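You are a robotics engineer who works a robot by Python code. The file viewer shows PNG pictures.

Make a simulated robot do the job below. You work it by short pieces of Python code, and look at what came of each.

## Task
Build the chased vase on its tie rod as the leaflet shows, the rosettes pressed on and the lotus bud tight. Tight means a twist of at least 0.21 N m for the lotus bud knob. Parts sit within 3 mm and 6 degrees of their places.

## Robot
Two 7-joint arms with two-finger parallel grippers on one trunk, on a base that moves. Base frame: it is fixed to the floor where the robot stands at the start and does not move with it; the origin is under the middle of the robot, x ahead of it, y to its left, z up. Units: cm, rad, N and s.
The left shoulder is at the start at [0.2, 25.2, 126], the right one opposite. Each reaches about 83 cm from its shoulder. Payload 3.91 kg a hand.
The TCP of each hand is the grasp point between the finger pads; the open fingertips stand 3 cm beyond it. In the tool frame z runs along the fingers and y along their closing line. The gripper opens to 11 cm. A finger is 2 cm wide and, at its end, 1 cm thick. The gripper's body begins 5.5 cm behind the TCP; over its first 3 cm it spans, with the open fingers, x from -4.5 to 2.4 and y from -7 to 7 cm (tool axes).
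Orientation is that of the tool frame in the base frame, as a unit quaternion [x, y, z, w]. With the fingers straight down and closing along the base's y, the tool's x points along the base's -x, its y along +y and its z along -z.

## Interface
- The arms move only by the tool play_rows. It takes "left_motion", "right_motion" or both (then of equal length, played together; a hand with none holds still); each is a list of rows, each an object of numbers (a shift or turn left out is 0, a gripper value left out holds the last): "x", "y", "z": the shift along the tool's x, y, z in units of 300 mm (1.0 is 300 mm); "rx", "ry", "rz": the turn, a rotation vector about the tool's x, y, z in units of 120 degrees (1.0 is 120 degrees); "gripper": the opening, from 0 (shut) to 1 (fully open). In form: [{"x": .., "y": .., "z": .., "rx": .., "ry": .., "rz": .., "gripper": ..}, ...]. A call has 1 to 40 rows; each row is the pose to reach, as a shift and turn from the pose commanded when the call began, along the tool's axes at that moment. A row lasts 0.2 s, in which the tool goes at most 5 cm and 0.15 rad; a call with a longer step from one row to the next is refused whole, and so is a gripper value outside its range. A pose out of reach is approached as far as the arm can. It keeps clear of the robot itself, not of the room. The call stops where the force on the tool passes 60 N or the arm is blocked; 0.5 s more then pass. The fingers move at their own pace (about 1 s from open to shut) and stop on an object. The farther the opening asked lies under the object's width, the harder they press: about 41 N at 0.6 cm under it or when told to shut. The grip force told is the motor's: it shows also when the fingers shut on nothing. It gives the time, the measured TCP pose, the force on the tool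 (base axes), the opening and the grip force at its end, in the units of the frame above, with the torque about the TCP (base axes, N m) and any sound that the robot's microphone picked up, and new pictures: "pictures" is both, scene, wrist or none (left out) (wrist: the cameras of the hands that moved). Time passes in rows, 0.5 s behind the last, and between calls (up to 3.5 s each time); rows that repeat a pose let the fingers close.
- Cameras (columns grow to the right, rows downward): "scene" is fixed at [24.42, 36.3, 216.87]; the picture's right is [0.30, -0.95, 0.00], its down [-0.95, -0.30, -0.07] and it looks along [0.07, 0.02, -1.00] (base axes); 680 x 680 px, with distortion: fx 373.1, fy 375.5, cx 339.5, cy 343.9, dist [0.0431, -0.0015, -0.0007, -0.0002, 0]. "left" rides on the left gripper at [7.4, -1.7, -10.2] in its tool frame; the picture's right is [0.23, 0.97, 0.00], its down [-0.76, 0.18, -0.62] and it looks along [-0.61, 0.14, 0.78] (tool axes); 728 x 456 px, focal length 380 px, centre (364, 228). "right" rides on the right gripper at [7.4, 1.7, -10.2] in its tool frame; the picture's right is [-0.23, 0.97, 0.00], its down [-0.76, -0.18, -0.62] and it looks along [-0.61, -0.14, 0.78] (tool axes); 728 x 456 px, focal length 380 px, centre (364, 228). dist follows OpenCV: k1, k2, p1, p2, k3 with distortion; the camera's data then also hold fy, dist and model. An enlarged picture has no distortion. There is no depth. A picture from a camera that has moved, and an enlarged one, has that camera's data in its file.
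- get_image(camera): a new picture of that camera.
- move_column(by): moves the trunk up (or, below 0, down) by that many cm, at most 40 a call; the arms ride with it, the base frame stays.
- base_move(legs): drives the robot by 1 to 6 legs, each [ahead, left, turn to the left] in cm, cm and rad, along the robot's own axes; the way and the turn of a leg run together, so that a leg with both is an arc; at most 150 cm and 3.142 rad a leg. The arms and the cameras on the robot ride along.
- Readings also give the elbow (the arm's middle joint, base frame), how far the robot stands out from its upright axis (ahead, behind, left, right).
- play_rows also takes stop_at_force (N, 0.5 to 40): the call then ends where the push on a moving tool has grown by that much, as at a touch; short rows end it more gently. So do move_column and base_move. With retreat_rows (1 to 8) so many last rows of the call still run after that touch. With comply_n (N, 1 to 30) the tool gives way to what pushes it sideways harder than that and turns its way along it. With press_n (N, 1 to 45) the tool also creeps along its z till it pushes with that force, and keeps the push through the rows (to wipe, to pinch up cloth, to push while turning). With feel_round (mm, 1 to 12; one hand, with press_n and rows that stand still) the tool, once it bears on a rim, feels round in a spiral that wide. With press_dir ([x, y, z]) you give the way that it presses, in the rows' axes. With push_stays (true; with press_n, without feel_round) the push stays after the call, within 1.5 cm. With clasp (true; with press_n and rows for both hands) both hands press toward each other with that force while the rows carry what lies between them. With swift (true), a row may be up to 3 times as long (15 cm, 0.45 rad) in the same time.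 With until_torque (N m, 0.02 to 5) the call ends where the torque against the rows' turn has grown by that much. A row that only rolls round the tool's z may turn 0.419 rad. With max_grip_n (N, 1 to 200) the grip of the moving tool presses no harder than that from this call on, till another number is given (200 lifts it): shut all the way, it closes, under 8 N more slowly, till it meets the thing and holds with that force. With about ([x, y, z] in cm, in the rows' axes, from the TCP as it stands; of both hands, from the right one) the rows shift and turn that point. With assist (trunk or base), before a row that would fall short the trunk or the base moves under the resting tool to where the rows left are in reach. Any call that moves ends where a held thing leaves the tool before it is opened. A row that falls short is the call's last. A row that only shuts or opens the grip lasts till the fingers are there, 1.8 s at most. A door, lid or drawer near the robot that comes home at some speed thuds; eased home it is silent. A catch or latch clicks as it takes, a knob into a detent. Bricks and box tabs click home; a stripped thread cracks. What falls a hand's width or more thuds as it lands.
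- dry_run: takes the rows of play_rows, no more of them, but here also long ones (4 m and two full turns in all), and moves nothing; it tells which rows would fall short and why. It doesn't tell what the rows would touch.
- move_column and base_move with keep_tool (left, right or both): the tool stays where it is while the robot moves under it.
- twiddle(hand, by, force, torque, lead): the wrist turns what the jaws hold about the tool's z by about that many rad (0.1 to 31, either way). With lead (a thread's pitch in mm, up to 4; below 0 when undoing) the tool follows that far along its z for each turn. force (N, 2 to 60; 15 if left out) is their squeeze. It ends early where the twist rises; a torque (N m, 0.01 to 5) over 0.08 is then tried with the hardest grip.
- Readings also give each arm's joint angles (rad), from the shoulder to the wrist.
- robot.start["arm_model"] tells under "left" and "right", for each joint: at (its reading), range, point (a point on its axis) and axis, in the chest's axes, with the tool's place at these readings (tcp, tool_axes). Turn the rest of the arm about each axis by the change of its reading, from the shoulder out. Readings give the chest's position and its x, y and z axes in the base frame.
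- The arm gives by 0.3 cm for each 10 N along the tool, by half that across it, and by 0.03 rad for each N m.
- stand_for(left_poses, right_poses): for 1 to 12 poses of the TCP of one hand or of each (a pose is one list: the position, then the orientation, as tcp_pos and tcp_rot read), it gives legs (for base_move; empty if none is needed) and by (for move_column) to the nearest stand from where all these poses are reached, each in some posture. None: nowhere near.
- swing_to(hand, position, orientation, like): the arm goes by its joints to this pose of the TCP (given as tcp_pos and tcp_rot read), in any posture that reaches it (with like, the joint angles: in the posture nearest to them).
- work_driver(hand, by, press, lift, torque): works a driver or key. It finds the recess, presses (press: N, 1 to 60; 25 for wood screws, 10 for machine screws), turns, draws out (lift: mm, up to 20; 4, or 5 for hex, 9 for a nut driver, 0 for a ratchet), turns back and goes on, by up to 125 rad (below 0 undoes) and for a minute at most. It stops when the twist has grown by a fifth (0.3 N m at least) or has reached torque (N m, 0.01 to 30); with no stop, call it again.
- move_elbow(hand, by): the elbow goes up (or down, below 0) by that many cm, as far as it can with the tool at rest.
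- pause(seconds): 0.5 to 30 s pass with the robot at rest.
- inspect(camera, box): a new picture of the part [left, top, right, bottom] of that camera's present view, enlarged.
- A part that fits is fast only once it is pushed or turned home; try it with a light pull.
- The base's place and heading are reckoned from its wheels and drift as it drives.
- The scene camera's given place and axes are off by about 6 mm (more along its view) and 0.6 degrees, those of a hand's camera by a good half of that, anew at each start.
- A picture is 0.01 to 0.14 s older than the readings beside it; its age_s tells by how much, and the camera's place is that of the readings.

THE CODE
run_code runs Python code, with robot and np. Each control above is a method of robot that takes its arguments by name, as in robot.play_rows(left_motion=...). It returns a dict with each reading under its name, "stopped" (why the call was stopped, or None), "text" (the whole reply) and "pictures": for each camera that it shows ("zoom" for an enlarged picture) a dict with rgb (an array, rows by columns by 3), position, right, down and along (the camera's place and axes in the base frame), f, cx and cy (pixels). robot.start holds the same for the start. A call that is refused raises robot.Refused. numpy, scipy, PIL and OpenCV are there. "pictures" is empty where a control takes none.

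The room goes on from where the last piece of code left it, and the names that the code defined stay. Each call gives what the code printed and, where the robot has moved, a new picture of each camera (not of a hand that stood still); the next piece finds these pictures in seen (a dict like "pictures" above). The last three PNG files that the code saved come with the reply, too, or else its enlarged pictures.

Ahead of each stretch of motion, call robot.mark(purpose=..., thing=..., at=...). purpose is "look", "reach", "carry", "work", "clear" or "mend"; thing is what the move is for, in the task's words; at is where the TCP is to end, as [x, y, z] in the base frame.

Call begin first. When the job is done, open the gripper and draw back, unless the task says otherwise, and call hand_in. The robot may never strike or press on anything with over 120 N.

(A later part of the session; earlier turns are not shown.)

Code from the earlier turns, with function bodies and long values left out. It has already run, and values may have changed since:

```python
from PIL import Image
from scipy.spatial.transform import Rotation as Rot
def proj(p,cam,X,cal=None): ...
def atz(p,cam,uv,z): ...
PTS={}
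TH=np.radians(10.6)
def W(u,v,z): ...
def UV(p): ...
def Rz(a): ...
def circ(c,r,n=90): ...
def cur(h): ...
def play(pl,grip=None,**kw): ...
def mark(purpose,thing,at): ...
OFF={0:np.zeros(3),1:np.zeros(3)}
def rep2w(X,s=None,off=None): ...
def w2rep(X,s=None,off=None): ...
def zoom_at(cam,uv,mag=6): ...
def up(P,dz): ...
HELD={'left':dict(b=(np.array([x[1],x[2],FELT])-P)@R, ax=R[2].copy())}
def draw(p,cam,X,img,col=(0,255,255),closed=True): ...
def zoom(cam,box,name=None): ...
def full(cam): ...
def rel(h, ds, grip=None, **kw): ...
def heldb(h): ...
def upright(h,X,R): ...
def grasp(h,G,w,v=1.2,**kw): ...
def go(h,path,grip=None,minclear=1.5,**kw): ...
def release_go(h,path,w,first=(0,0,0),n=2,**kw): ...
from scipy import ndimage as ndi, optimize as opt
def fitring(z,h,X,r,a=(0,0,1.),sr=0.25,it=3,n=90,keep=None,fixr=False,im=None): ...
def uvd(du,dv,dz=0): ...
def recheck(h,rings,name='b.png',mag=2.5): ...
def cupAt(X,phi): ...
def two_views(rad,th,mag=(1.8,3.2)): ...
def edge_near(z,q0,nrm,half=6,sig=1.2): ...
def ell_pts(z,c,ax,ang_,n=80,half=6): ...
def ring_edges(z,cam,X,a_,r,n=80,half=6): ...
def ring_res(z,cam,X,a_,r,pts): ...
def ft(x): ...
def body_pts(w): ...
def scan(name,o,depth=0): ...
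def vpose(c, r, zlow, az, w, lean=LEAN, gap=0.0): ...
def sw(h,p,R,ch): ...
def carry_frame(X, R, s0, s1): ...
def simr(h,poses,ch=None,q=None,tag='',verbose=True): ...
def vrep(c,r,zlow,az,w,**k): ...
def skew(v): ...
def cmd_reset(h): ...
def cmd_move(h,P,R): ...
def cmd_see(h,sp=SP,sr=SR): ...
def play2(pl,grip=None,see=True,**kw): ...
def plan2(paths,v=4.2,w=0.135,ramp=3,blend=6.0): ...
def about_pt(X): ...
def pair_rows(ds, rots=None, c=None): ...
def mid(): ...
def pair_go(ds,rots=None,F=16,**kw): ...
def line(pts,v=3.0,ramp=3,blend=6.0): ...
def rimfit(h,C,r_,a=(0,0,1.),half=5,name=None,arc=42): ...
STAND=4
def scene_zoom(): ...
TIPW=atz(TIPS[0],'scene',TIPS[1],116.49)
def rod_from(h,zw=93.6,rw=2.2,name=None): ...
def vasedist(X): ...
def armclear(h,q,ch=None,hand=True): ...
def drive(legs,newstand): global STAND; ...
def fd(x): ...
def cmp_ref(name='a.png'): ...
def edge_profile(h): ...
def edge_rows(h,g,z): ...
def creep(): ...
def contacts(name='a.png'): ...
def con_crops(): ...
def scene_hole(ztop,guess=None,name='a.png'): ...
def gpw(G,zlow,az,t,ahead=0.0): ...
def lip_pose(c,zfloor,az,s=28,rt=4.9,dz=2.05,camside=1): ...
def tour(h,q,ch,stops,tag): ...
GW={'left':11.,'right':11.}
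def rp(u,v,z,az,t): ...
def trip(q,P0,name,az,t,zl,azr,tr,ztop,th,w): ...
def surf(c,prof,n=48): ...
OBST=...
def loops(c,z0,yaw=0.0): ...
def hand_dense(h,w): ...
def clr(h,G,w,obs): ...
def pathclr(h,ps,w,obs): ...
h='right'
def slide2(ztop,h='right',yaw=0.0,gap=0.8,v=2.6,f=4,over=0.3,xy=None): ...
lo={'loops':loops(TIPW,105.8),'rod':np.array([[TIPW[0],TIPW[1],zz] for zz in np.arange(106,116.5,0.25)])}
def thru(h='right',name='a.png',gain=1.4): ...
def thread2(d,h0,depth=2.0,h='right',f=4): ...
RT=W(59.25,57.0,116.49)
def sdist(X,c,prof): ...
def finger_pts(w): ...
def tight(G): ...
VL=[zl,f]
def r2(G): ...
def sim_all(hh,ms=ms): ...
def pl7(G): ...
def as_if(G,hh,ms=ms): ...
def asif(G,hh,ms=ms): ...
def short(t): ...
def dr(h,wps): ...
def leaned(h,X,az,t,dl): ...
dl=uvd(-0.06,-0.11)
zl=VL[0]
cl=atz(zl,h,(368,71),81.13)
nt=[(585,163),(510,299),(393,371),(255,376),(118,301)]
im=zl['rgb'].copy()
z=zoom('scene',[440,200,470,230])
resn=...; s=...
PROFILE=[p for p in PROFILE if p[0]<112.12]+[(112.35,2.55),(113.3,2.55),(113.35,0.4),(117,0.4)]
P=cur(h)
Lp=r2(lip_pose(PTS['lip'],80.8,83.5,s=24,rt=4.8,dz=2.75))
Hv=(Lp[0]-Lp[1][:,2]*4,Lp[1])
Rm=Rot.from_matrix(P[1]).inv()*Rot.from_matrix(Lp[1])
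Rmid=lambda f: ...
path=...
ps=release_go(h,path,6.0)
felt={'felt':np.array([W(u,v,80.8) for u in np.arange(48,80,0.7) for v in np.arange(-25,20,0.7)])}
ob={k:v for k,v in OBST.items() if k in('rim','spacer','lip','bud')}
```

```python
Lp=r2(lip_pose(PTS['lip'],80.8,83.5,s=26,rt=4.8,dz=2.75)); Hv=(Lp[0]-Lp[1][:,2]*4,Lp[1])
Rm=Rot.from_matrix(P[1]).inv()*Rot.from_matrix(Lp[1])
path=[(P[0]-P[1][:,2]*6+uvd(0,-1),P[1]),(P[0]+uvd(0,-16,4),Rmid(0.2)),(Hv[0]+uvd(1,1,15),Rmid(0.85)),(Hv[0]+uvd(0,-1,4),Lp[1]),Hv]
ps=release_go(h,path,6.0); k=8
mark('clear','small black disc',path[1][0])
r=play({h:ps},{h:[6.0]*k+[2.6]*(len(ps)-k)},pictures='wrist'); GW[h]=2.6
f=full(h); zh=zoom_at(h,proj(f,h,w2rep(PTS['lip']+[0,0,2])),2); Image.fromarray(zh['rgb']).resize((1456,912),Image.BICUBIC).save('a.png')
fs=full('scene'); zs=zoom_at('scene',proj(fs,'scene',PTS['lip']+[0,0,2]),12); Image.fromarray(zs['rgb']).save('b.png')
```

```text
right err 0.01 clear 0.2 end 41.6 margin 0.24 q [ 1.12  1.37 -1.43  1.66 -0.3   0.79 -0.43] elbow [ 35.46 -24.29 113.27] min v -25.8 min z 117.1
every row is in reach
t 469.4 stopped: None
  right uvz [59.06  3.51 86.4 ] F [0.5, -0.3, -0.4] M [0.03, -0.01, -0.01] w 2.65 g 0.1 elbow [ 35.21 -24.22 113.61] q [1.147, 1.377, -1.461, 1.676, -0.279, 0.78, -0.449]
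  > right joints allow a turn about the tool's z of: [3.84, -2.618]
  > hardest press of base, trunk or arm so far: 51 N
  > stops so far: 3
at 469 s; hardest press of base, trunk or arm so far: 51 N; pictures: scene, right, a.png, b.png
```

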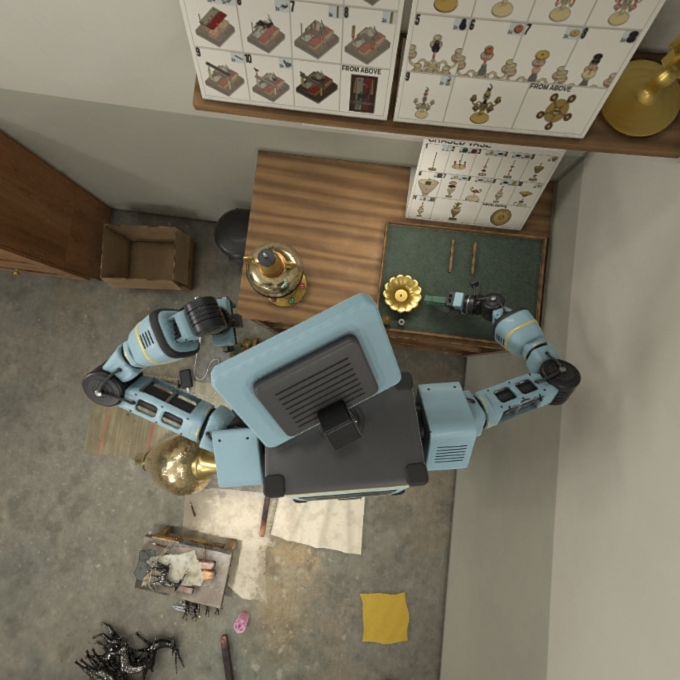

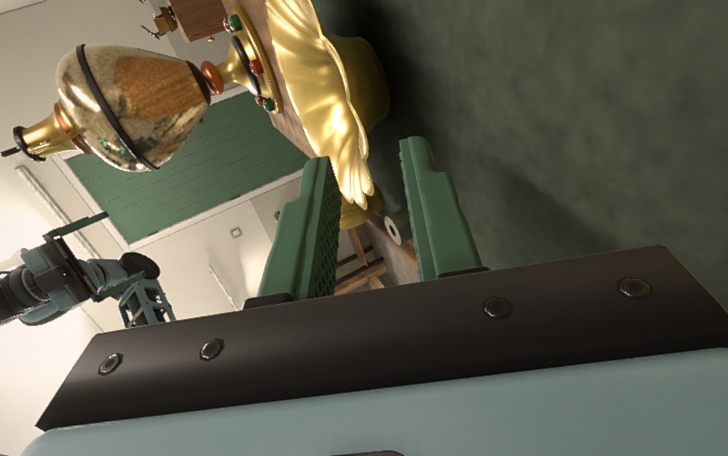

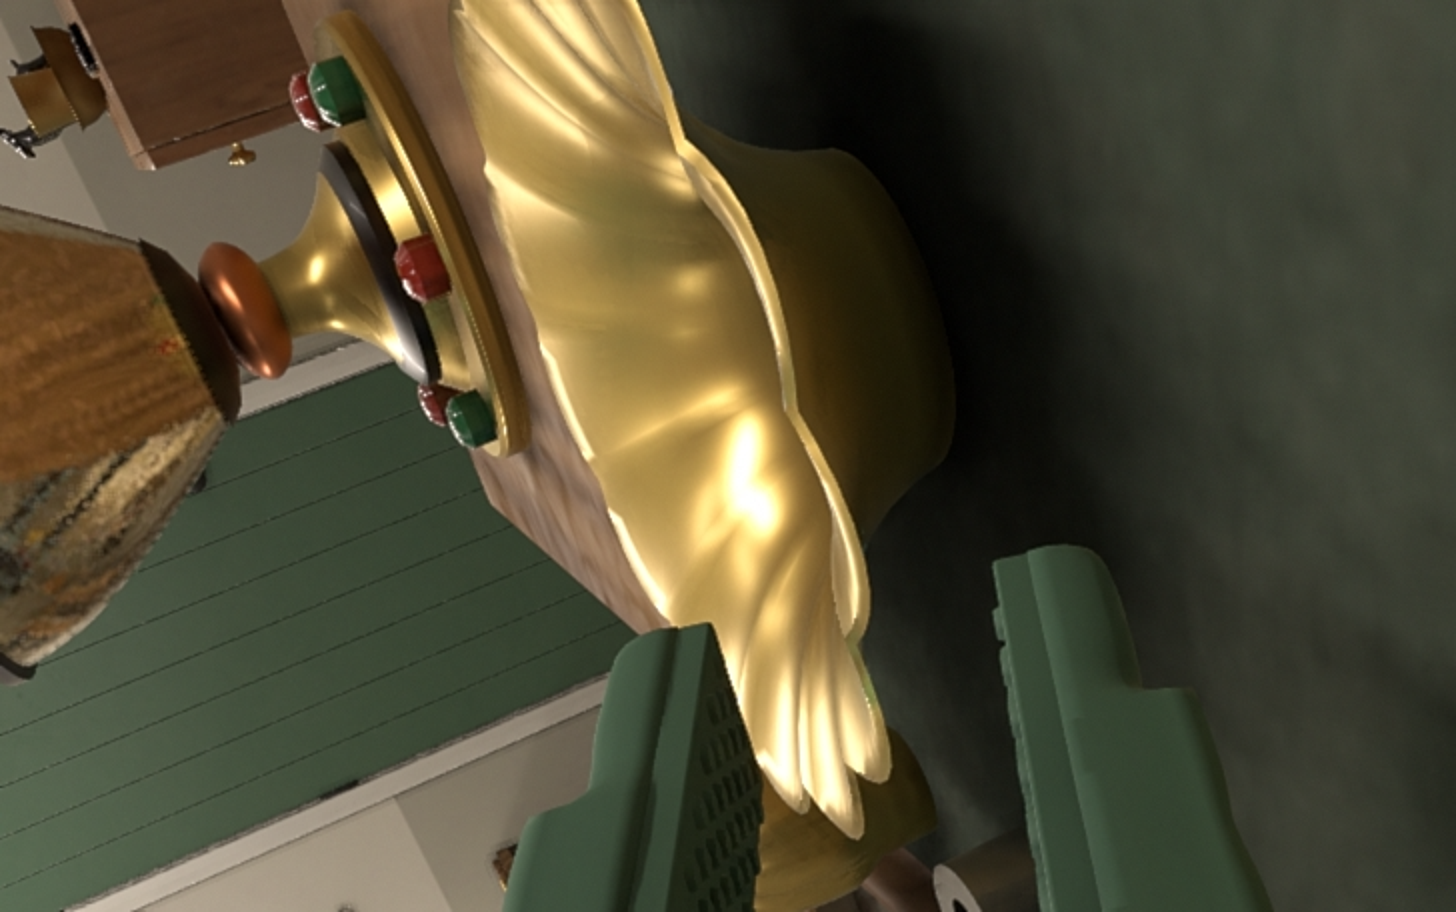

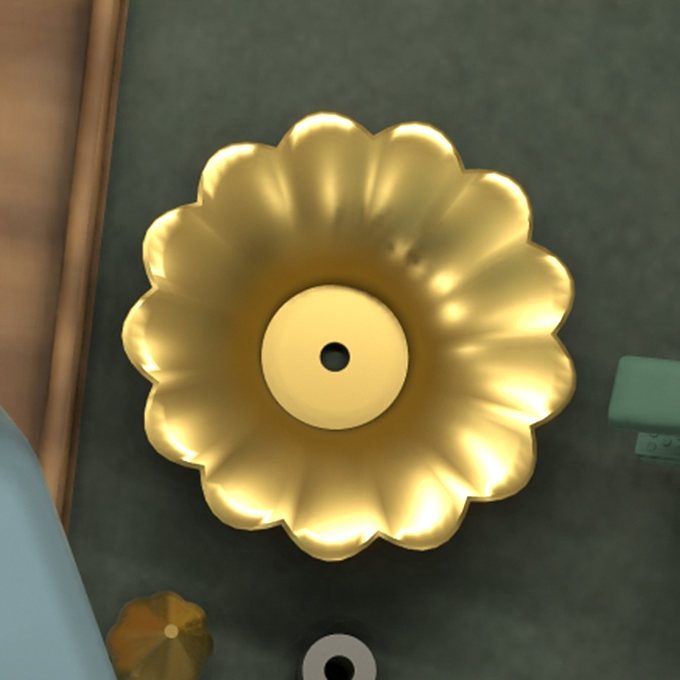

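```python
nts=np.array([(375,133),(465,170),(529,239),(557,332),(535,425),(469,497),(379,534),(283,521),(203,466),(156,382),(154,287),(198,203),(277,147)],float)
Xc,r_,q_=fitring(zs,'scene',PTS['lip'],2.24,sr=0.15); print(UV(Xc),r_,q_)
def notch(c,r,z,a0): return np.array([np.r_[c[:2],z]+Rz(a0-i*2*np.pi/13+TH)@[r,0,0] for i in range(13)])
s=opt.least_squares(lambda x:(proj(zs,'scene',notch(Xc,*x))-nts).ravel(),[6,84.3,0.0]); print(s.x[:2],np.degrees(s.x[2]),np.abs(s.fun).max())
def rimc(c,z,a0=s.x[2],rn=s.x[0],rl=6.72,n=13*16):
    a=np.arange(n)*2*np.pi/n; rr=rn+(rl-rn)*np.abs(np.sin(13*a/2))**0.85
    return np.array([np.r_[c[:2],z]+Rz(a0+k+TH)@[q,0,0] for k,q in zip(a,rr)])
LA0,LRN=s.x[2],s.x[0]
im=zs['rgb'].copy(); draw(zs,'scene',rimc(Xc,s.x[1]),im,(255,0,0)); Image.fromarray(im).save('b.png')
zh=zoom(h,[200,0,520,260]); im=np.clip(zh['rgb']*1.4,0,255).astype(np.uint8); c=w2rep(Xc)
draw(zh,h,w2rep(rimc(Xc,84.3)),im,(255,0,0))
for rr,zz in((2.4,80.8),(2.6,81.8),(3.2,82.6),(4.8,83.55)): draw(zh,h,circ(np.r_[c[:2],zz],rr),im,(0,255,255))
Image.fromarray(im).resize((im.shape[1]*2,im.shape[0]*2),Image.BICUBIC).save('a.png')
```

```text
[60.45 13.53 81.13] 2.2207361880269163 0.8555555555555555
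[ 6.   84.55] -0.1984032712458392 1.9659048070958534
at 469 s; hardest press of base, trunk or arm so far: 51 N; pictures: b.png, a.png
```

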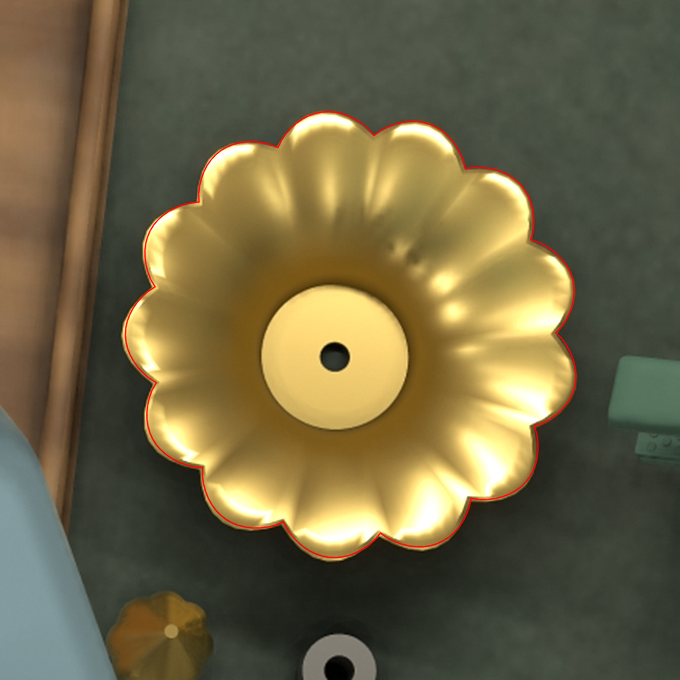

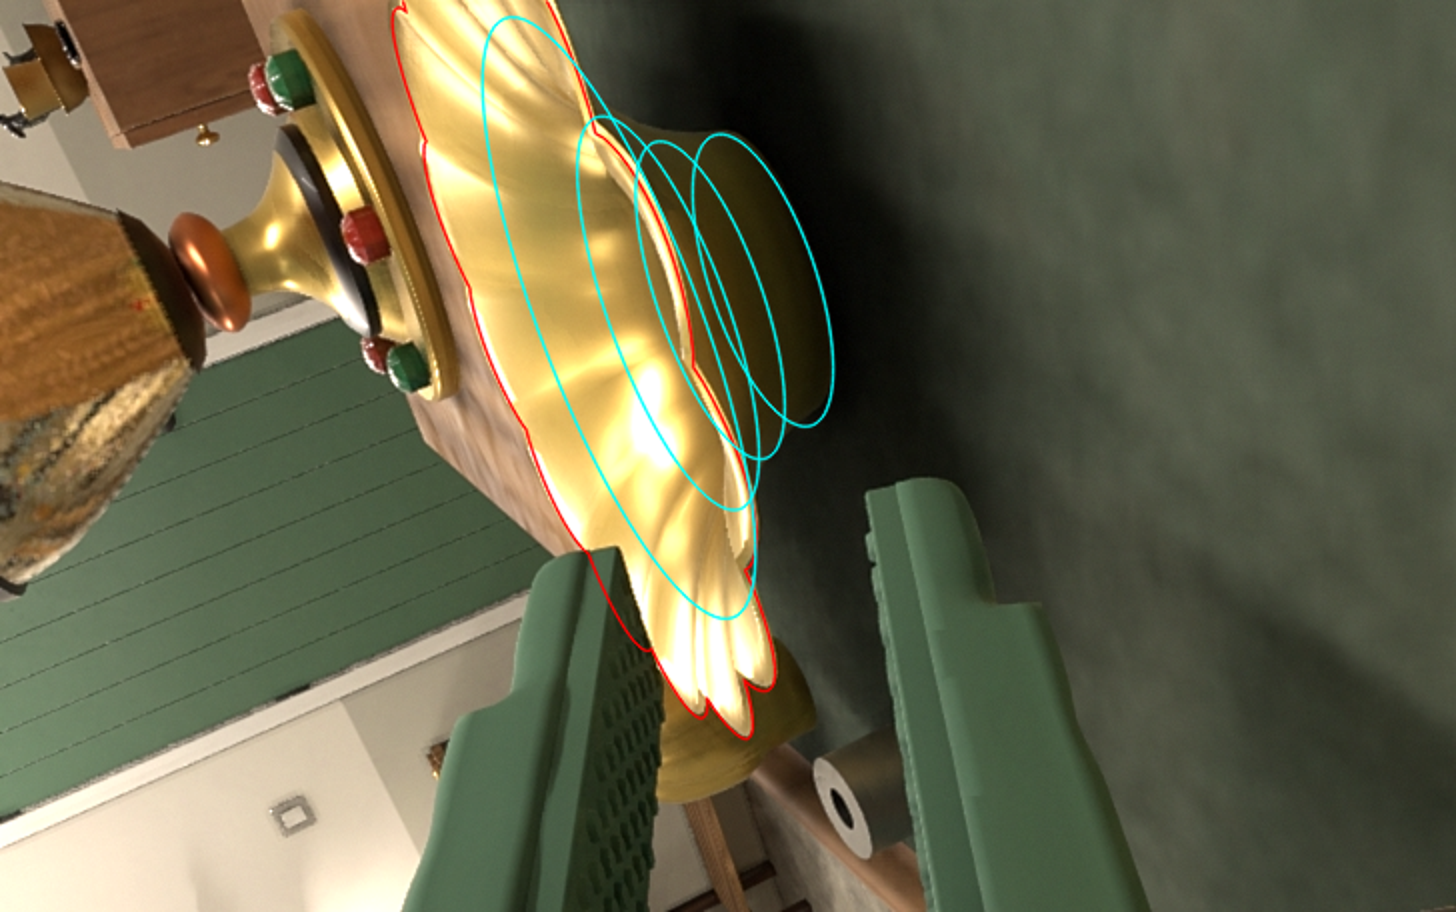

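```python
Lp=r2(lip_pose(Xc,80.8,83.1,s=26,rt=4.75,dz=2.75))
mark('reach','lip',Lp[0])
r=grasp(h,Lp,2.6,v=1.2,pictures='wrist')
def lipviews(X):
    fs=full('scene'); zs=zoom_at('scene',proj(fs,'scene',X+[0,0,2]),10); zh=zoom(h,[190,0,560,280]); return zs,zh
zs,zh=lipviews(Xc)
im=zs['rgb'].copy(); draw(zs,'scene',rimc(Xc,84.5),im,(255,0,0)); draw(zs,'scene',circ(Xc,2.22),im,(255,0,0)); Image.fromarray(im).save('b.png')
im=np.clip(zh['rgb']*1.4,0,255).astype(np.uint8); draw(zh,h,w2rep(rimc(Xc,84.3)),im,(255,0,0)); draw(zh,h,circ(w2rep(Xc)*[1,1,0]+[0,0,80.8],2.35),im,(0,255,255))
Image.fromarray(im).resize((im.shape[1]*2,im.shape[0]*2),Image.BICUBIC).save('a.png')
```

```text
t 471.2 stopped: None
  right uvz [59.85  7.47 85.12] F [0.2, 0.6, 4.2] M [0.45, 0.14, -0.06] w 0.12 g 40.6 elbow [ 37.18 -23.15 111.59] q [1.148, 1.292, -1.463, 1.679, -0.314, 0.689, -0.408]
  > right joints allow a turn about the tool's z of: [3.84, -2.793]
  > hardest press of base, trunk or arm so far: 51 N
  > stops so far: 3
  off [0.09 0.3  0.25] 0.17
at 471 s; hardest press of base, trunk or arm so far: 51 N; pictures: scene, right, b.png, a.png
```

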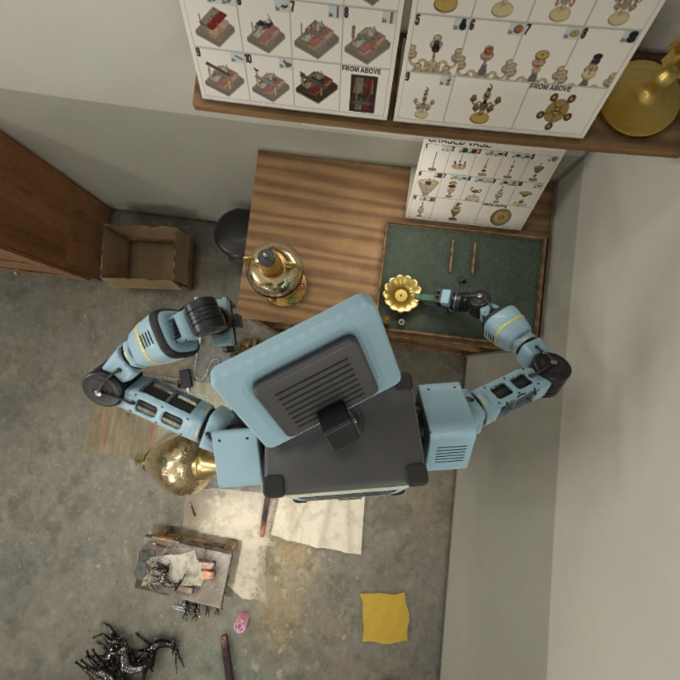

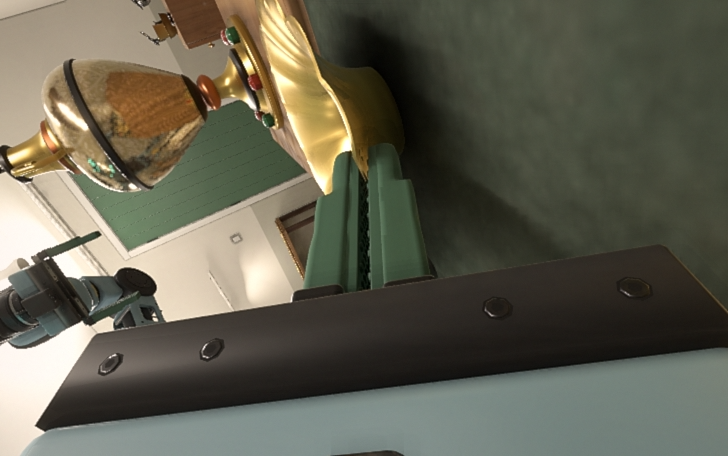

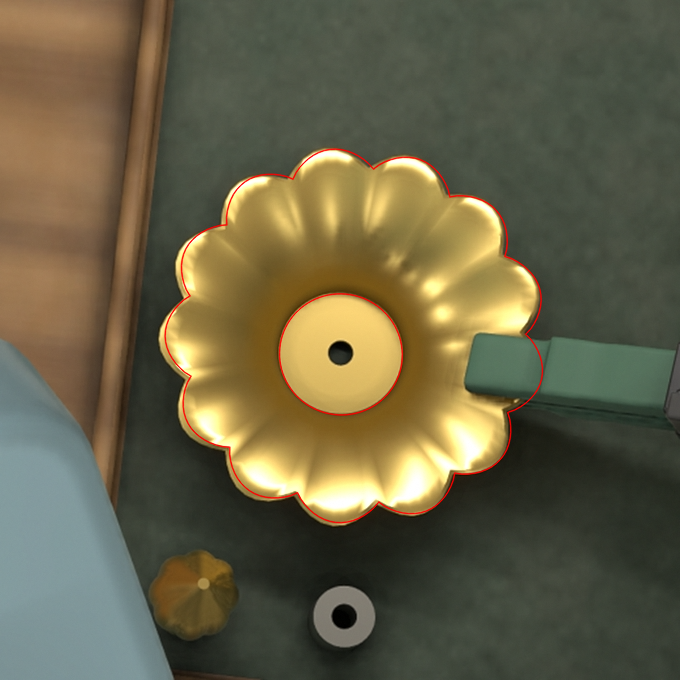

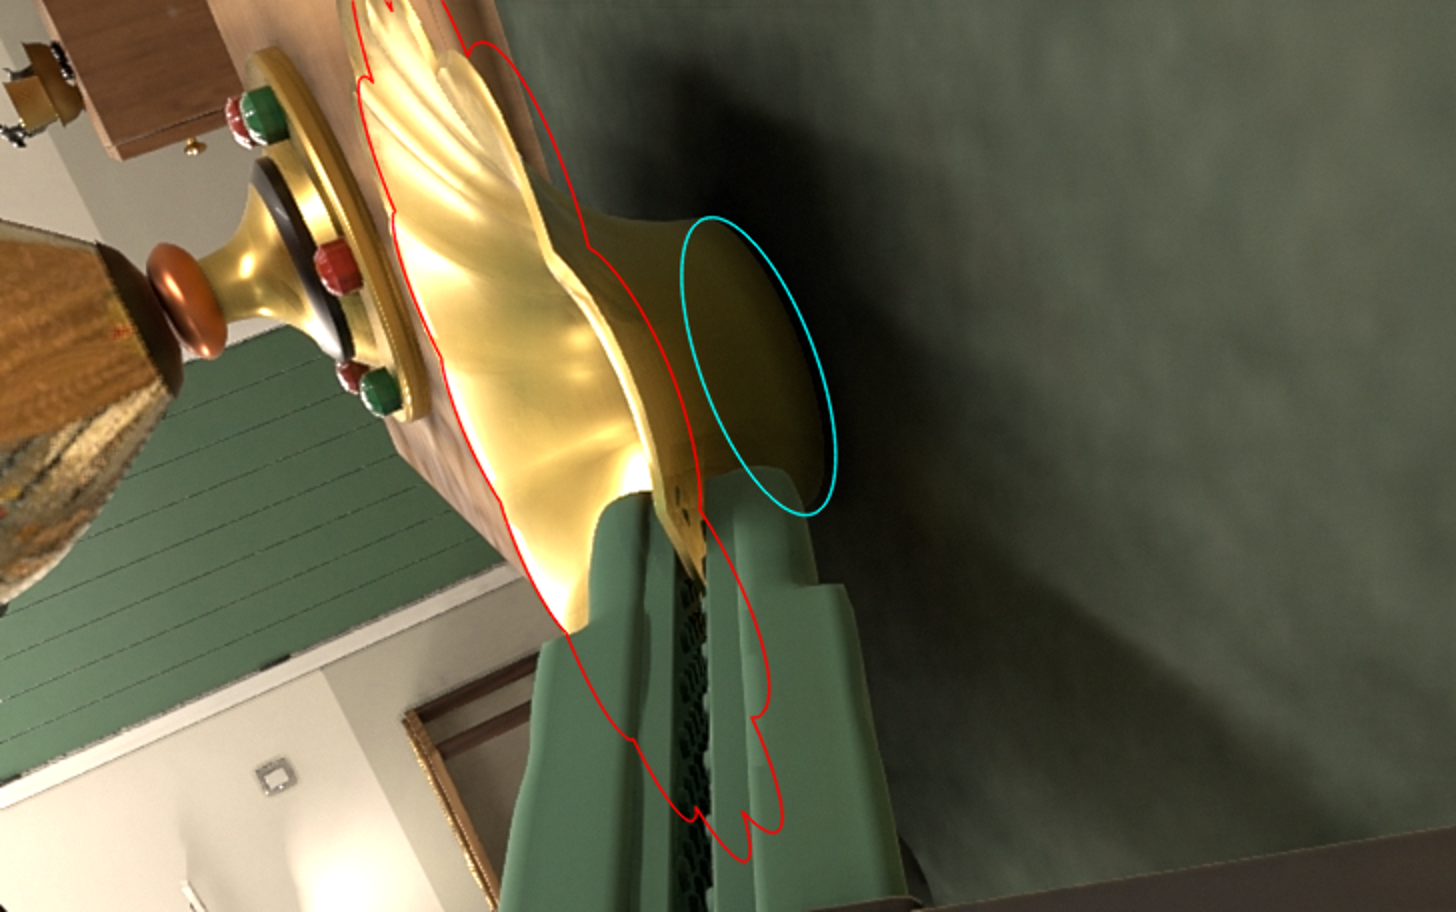

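```python
mark('carry','lip',r2(lip_pose(TIPW,113.3,83.1,s=21,rt=4.75,dz=2.75))[0])
r=rel(h,[[0,0,0.5],[0,0,1.5],[0,0,2.8],[0,0,3.6]])
zs,zh=lipviews(Xc+[0,0,3.3]); Image.fromarray(zs['rgb']).resize((1360,1360),Image.BICUBIC).save('b.png')
im=np.clip(zh['rgb']*1.3,0,255).astype(np.uint8); Image.fromarray(im).resize((im.shape[1]*2,im.shape[0]*2),Image.BICUBIC).save('a.png')
```

```text
t 472.4 stopped: None
  right uvz [59.92  7.23 88.58] F [-0.5, -0.3, -1.5] M [-0.1, 0.01, 0.0] w 0.16 g 41.4 elbow [ 36.   -23.98 113.11] q [1.208, 1.354, -1.456, 1.763, -0.375, 0.684, -0.295]
  > right joints allow a turn about the tool's z of: [3.665, -3.142]
  > hardest press of base, trunk or arm so far: 51 N
  > stops so far: 3
at 472 s; hardest press of base, trunk or arm so far: 51 N; pictures: scene, right, b.png, a.png
```

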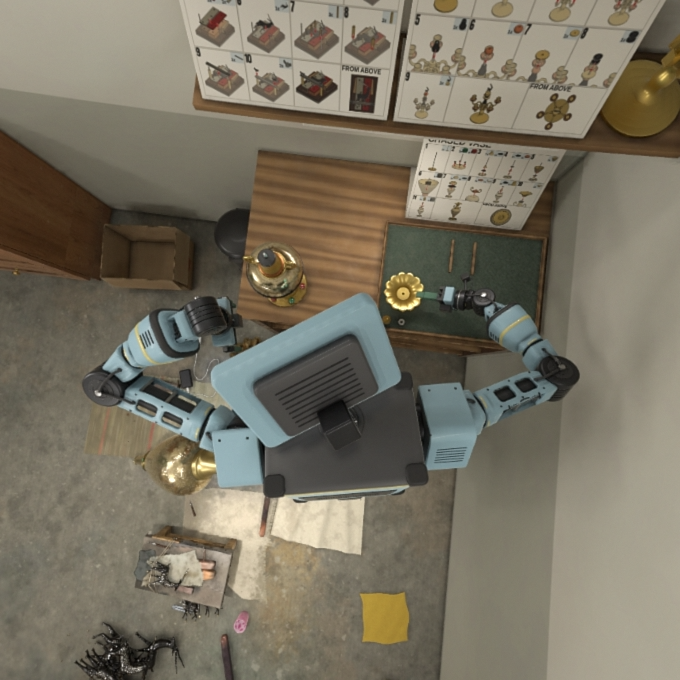

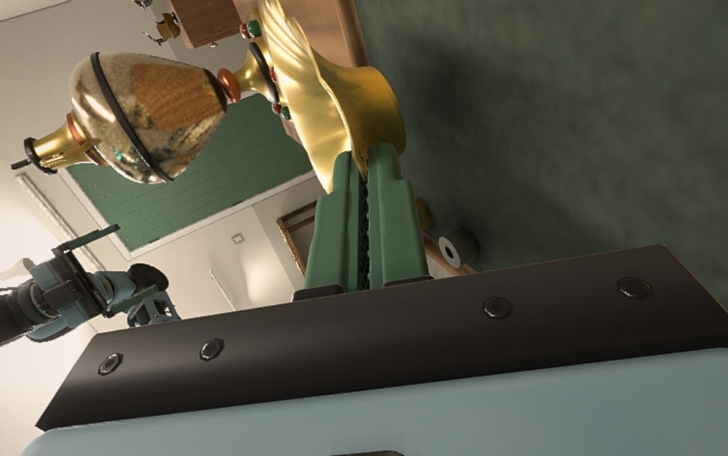

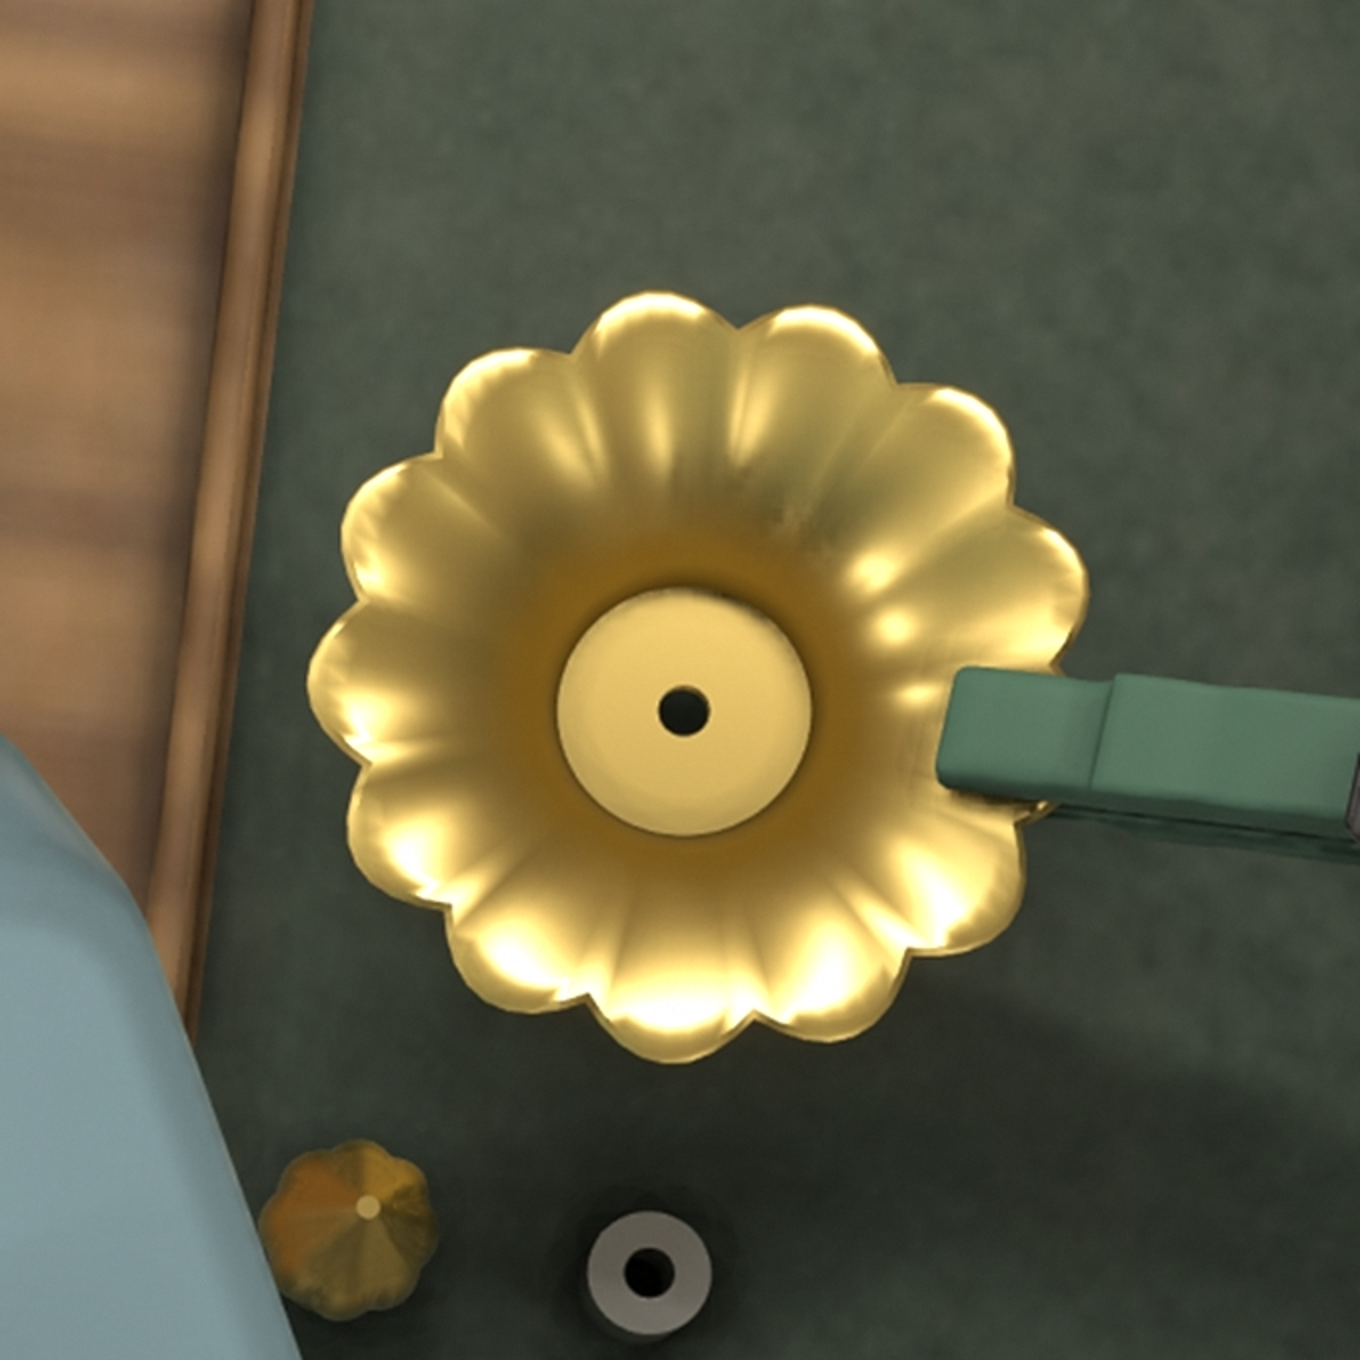

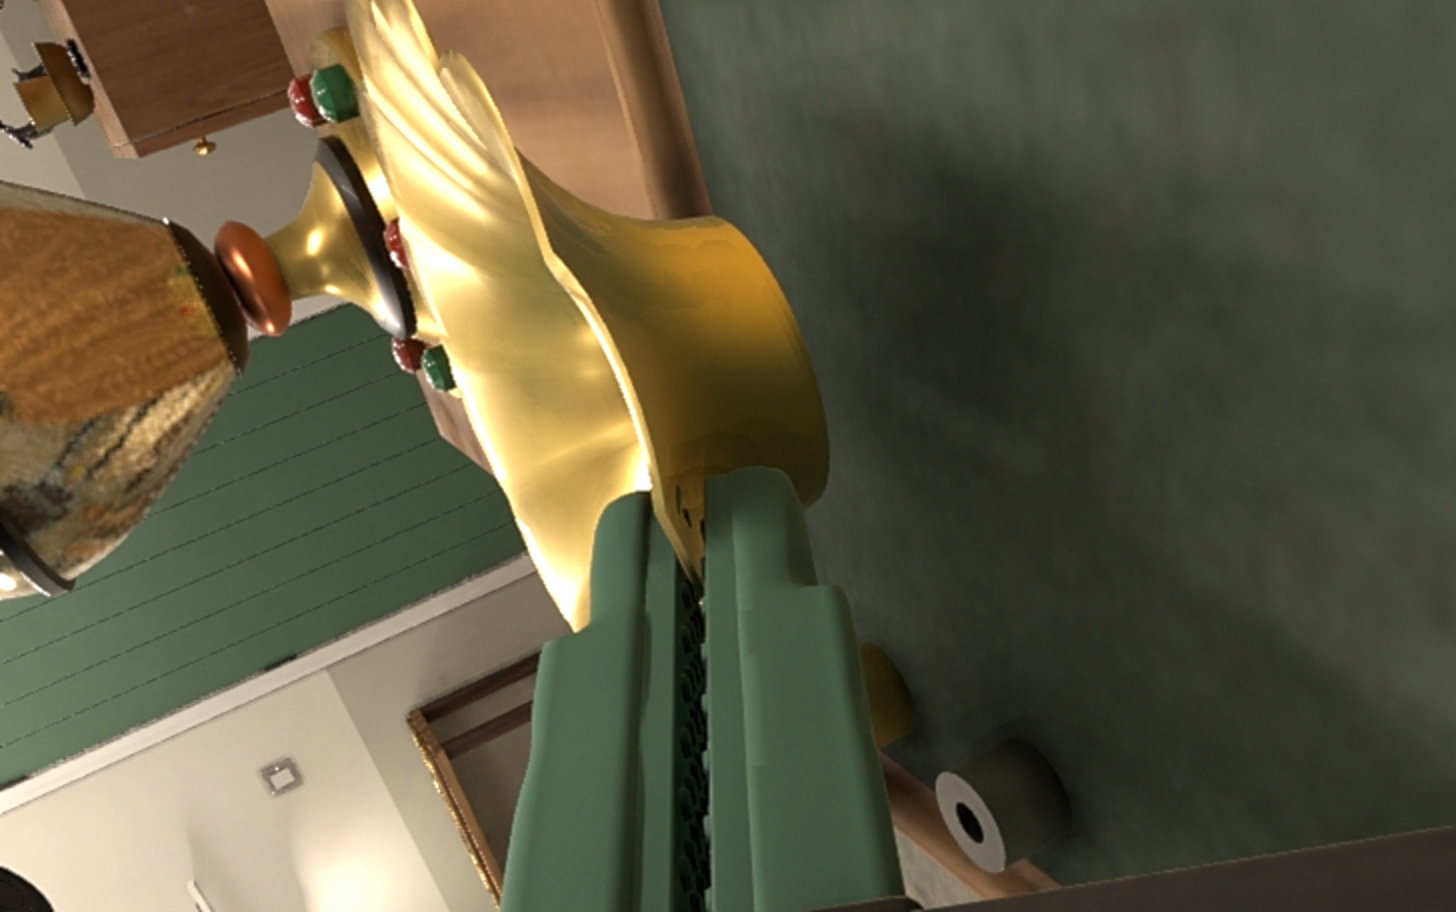

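```python
def lipM(x): return Rz(TH)@Rot.from_rotvec(x[3:]).as_matrix()
def lnotch(i,r=6.0,z=3.75): a=-i*2*np.pi/13; return np.array([r*np.cos(a),r*np.sin(a),z])
def lipfit(x0,zs,sn,sh,zh,hn,hf,wh=1.0):
    def res(x):
        M=lipM(x); out=[]
        for i,uv in sn.items(): out+=list((proj(zs,'scene',x[:3]+M@lnotch(i))-uv)/1.2)
        if sh is not None: out+=list((proj(zs,'scene',x[:3]+M@[0,0,0.33])-sh)/0.4)
        for i,uv in hn.items(): out+=list((proj(zh,h,w2rep(x[:3]+M@lnotch(i,6.0,3.47)))-uv)/2.5*wh)
        a=np.linspace(0,2*np.pi,720); C=proj(zh,h,w2rep(x[:3]+np.stack([2.33*np.cos(a),2.33*np.sin(a),0*a],1)@M.T))
        for uv in hf: out.append(np.linalg.norm(C-uv,axis=1).min()/2.5*wh)
        return out
    s=opt.least_squares(res,x0,x_scale=[1,1,1,.1,.1,.1],diff_step=None); print('lip',UV(s.x[:3]),np.degrees(s.x[3:]).round(2),'res',np.round(s.fun,1)); return s.x
sn={0:(738,331),1:(895,385),2:(1013,506),3:(1055,668),4:(1018,824),5:(908,951),6:(755,1015),7:(591,996),8:(450,906),9:(366,764),10:(360,601),11:(439,455),12:(571,355)}
sn={k:np.array(v)/2 for k,v in sn.items()}
x=lipfit(np.r_[Xc[:2],84.2,0,0,0],zs,sn,np.array([684,711])/2,zh,{3:np.array([552,262])/2,2:np.array([441,68])/2} ,np.array([(735,224),(770,270),(800,330),(820,400),(828,460),(822,495)])/2)
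def lipdraw(x,zs,zh):
    M=lipM(x); R0=rimc(np.zeros(3),3.5,a0=-TH)
    im=zs['rgb'].copy(); draw(zs,'scene',x[:3]+(R0+[0,0,0.2])@M.T,im,(255,0,0)); draw(zs,'scene',x[:3]+circ(np.array([0,0,0.33]),0.445)@M.T,im,(255,0,0)); Image.fromarray(im).save('b.png')
    im=np.clip(zh['rgb']*1.3,0,255).astype(np.uint8); draw(zh,h,w2rep(x[:3]+R0@M.T),im,(255,0,0)); draw(zh,h,w2rep(x[:3]+circ(np.zeros(3),2.33)@M.T),im,(0,255,255))
    Image.fromarray(im).resize((im.shape[1]*2,im.shape[0]*2),Image.BICUBIC).save('a.png')
lipdraw(x,zs,zh)
```

```text
lip [60.56 13.25 84.03] [-4.49  0.28  2.17] res [ -6.4  -3.8  -4.9  -6.5  -4.2  -9.   -0.6 -11.3   2.2  -8.6   4.4  -7.2   3.7  -5.6   1.7  -1.8   0.5   0.1  -0.3   0.8  -1.7   0.7  -5.7  -0.5  -5.6  -1.1
   0.6  -5.8  22.2  44.7  22.9  31.3   1.2   1.5   1.2   1.4   1.2   1. ]
at 472 s; hardest press of base, trunk or arm so far: 51 N; pictures: b.png, a.png
```

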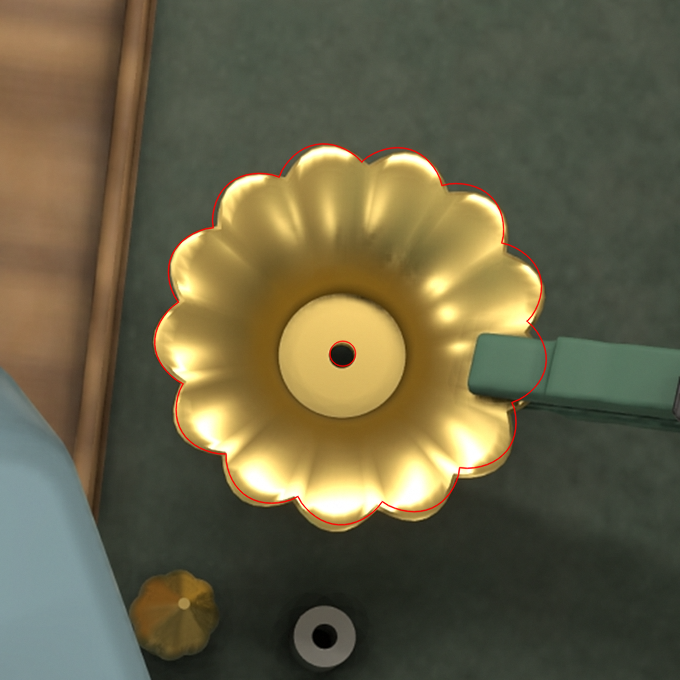

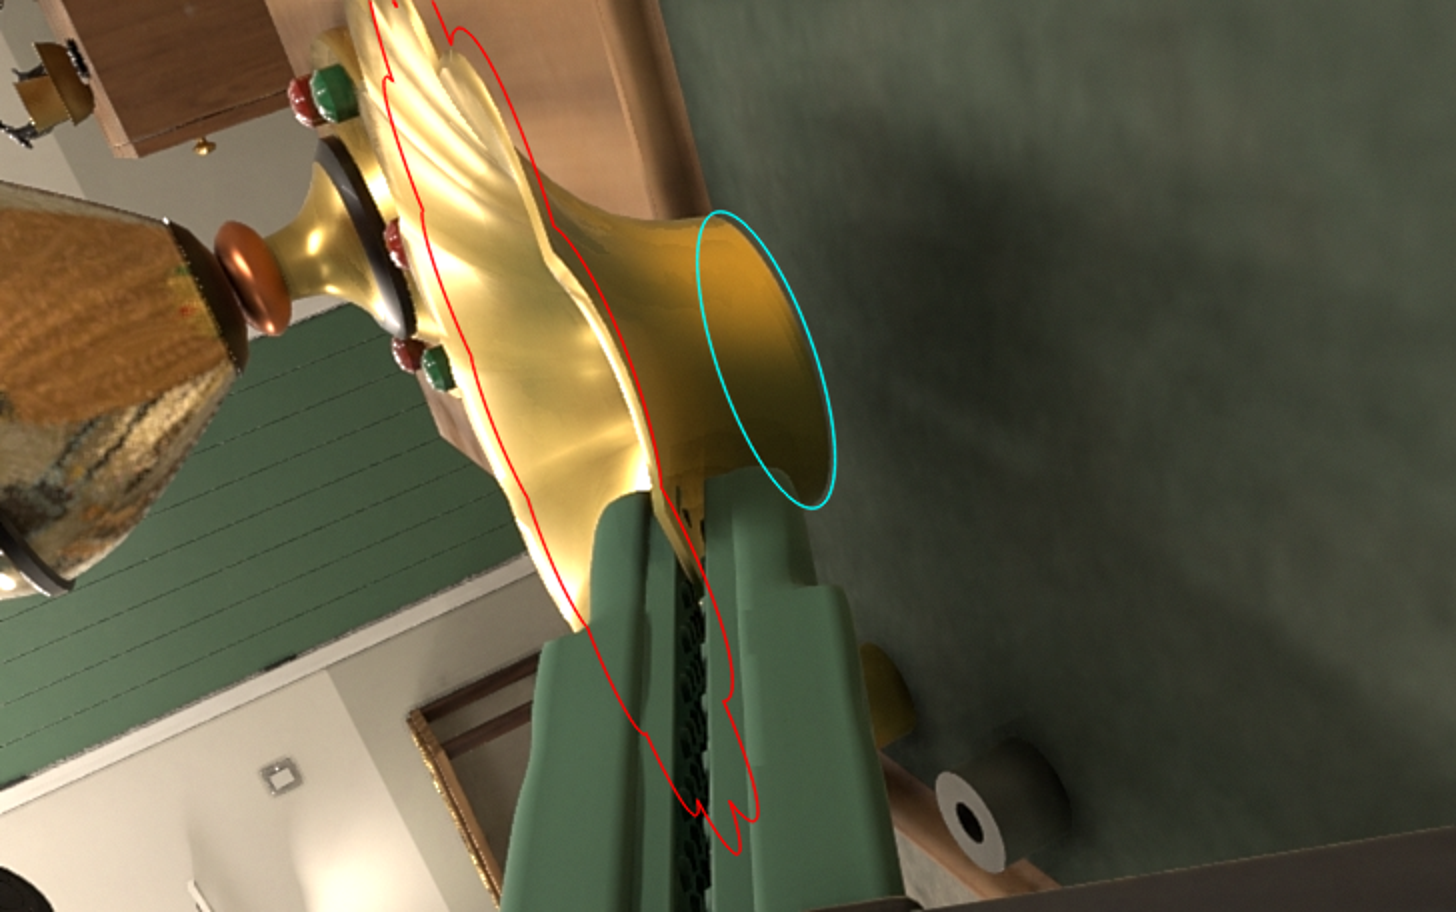

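```python
HN={2:np.array([552,262])/2,1:np.array([441,68])/2}; HF=np.array([(735,224),(770,270),(800,330),(820,400),(828,460),(822,495)])/2
x=lipfit(np.r_[Xc[:2],84.2,0,0,0],zs,sn,np.array([684,711])/2,zh,HN,HF); lipdraw(x,zs,zh)
xh=lipfit(x,zs,sn,np.array([684,711])/2,zh,HN,HF,wh=0.2)
```

```text
lip [60.46 13.28 84.16] [-3.36 -1.16  0.39] res [-0.1 -0.5  0.7 -0.7 -0.4 -1.1  0.8 -2.1  1.1  0.4  1.5  0.5 -0.1  0.  -1.8  1.3 -1.6  1.1 -0.4  0.2  0.6 -0.5 -1.3 -1.3  0.2 -0.2  0.2 -0.2  1.7  0.2  1.5
  1.3  1.7  0.9  0.6  0.2  0.6  1.2]
lip [60.47 13.27 84.04] [-3.15 -1.06  0.36] res [ 0.1 -0.2  0.8 -0.3 -0.5 -0.7  0.7 -1.8  1.   0.6  1.5  0.6 -0.   0.  -1.6  1.2 -1.4  0.9 -0.1  0.1  0.9 -0.6 -1.  -1.2  0.5  0.  -0.3  0.4  0.8 -0.2  0.8
 -0.   0.   0.2  0.3  0.4  0.4  0.4]
at 472 s; hardest press of base, trunk or arm so far: 51 N; pictures: b.png, a.png
```

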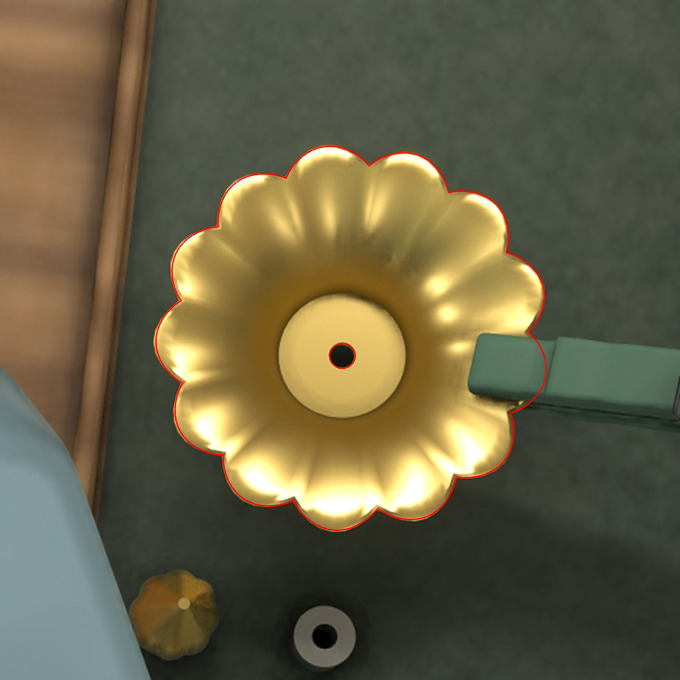

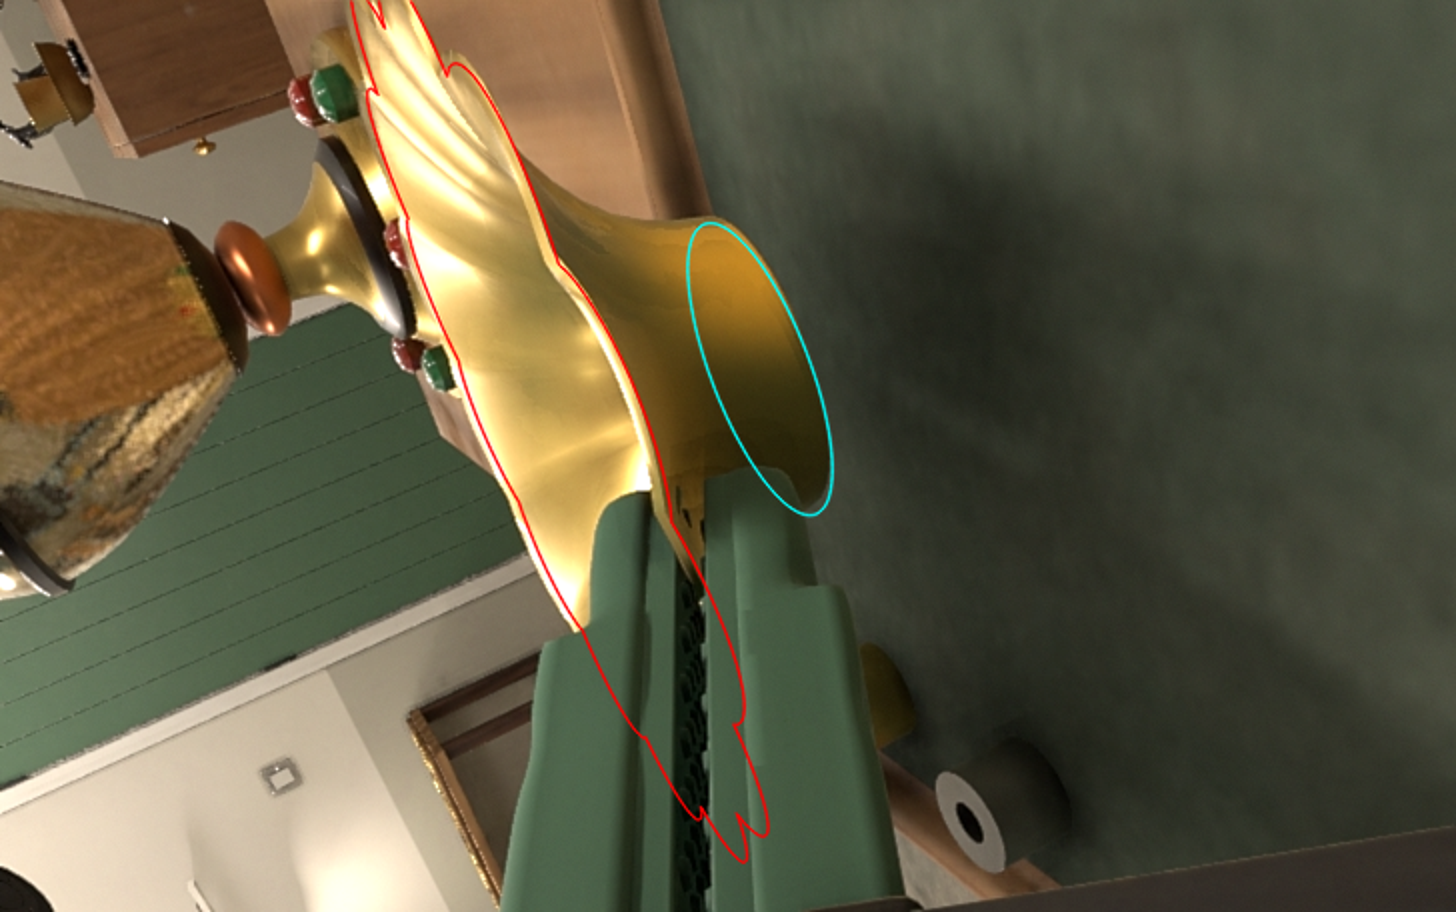

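```python
P=cur(h); M=Rz(-OFF[STAND][2])@lipM(x); B=w2rep(x[:3]-[0,0,0.04])
HELD[h]=dict(b=(B-P[0])@P[1],ax=M[:,2]@P[1],th=0.33,M=P[1].T@M); print(HELD[h]); GW[h]=0.2
Hh=upright(h,RT+[0,0,1.6],Rz(np.radians(-0.4))@P[1])
path=[up(P,5),(P[0]+uvd(0,5,17),P[1]),(Hh[0]+uvd(0,-17,0.6),Hh[1]),Hh]
r=go(h,path); print(UV(heldb(h)-RT))
f=full(h); zh=zoom_at(h,proj(f,h,RT+[0,0,1]),2.5); im=np.clip(zh['rgb']*1.3,0,255).astype(np.uint8); Pc,Rc=cur(h); Mc=Rc@HELD[h]['M']
draw(zh,h,heldb(h)+circ(np.zeros(3),2.33)@Mc.T,im,(0,255,255)); draw(zh,h,circ(RT,0.31),im,(255,0,0)); Image.fromarray(im).resize((1456,912),Image.BICUBIC).save('a.png')
zs=scene_zoom(); im=zs['rgb'].copy(); draw(zs,'scene',circ(TIPW,0.31),im,(255,0,0)); draw(zs,'scene',circ(rep2w(heldb(h))+[0,0,0.33],0.445),im,(0,255,0)); Image.fromarray(im[150:500,160:510]).resize((1050,1050),Image.BICUBIC).save('b.png')
```

```text
{'b': array([-0.1 ,  0.82,  8.36]), 'ax': array([-0.03, -0.92, -0.39]), 'th': 0.33, 'M': array([[ 0.99, -0.12, -0.03],
       [-0.08, -0.39, -0.92],
       [ 0.1 ,  0.91, -0.39]])}
 right err 0.01 clear 5.5 end 5.5 margin 0.36 q [ 2.13  0.41 -1.53  1.77 -1.56  0.5   1.83] elbow [ 54.43   1.7  126.44] min v -25.2 min z 118.4
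every row is in reach
t 476.4 stopped: None
  right uvz [ 58.59  49.66 122.32] F [0.1, 0.5, -1.6] M [-0.1, -0.03, -0.01] w 0.16 g 40.4 elbow [ 54.22   1.73 127.18] q [2.143, 0.414, -1.548, 1.772, -1.56, 0.482, 1.834]
  > right joints allow a turn about the tool's z of: [3.665, -4.712]
  > hardest press of base, trunk or arm so far: 51 N
  > stops so far: 3
[-0.04  0.    1.79]
at 476 s; hardest press of base, trunk or arm so far: 51 N; pictures: scene, right, a.png, b.png
```

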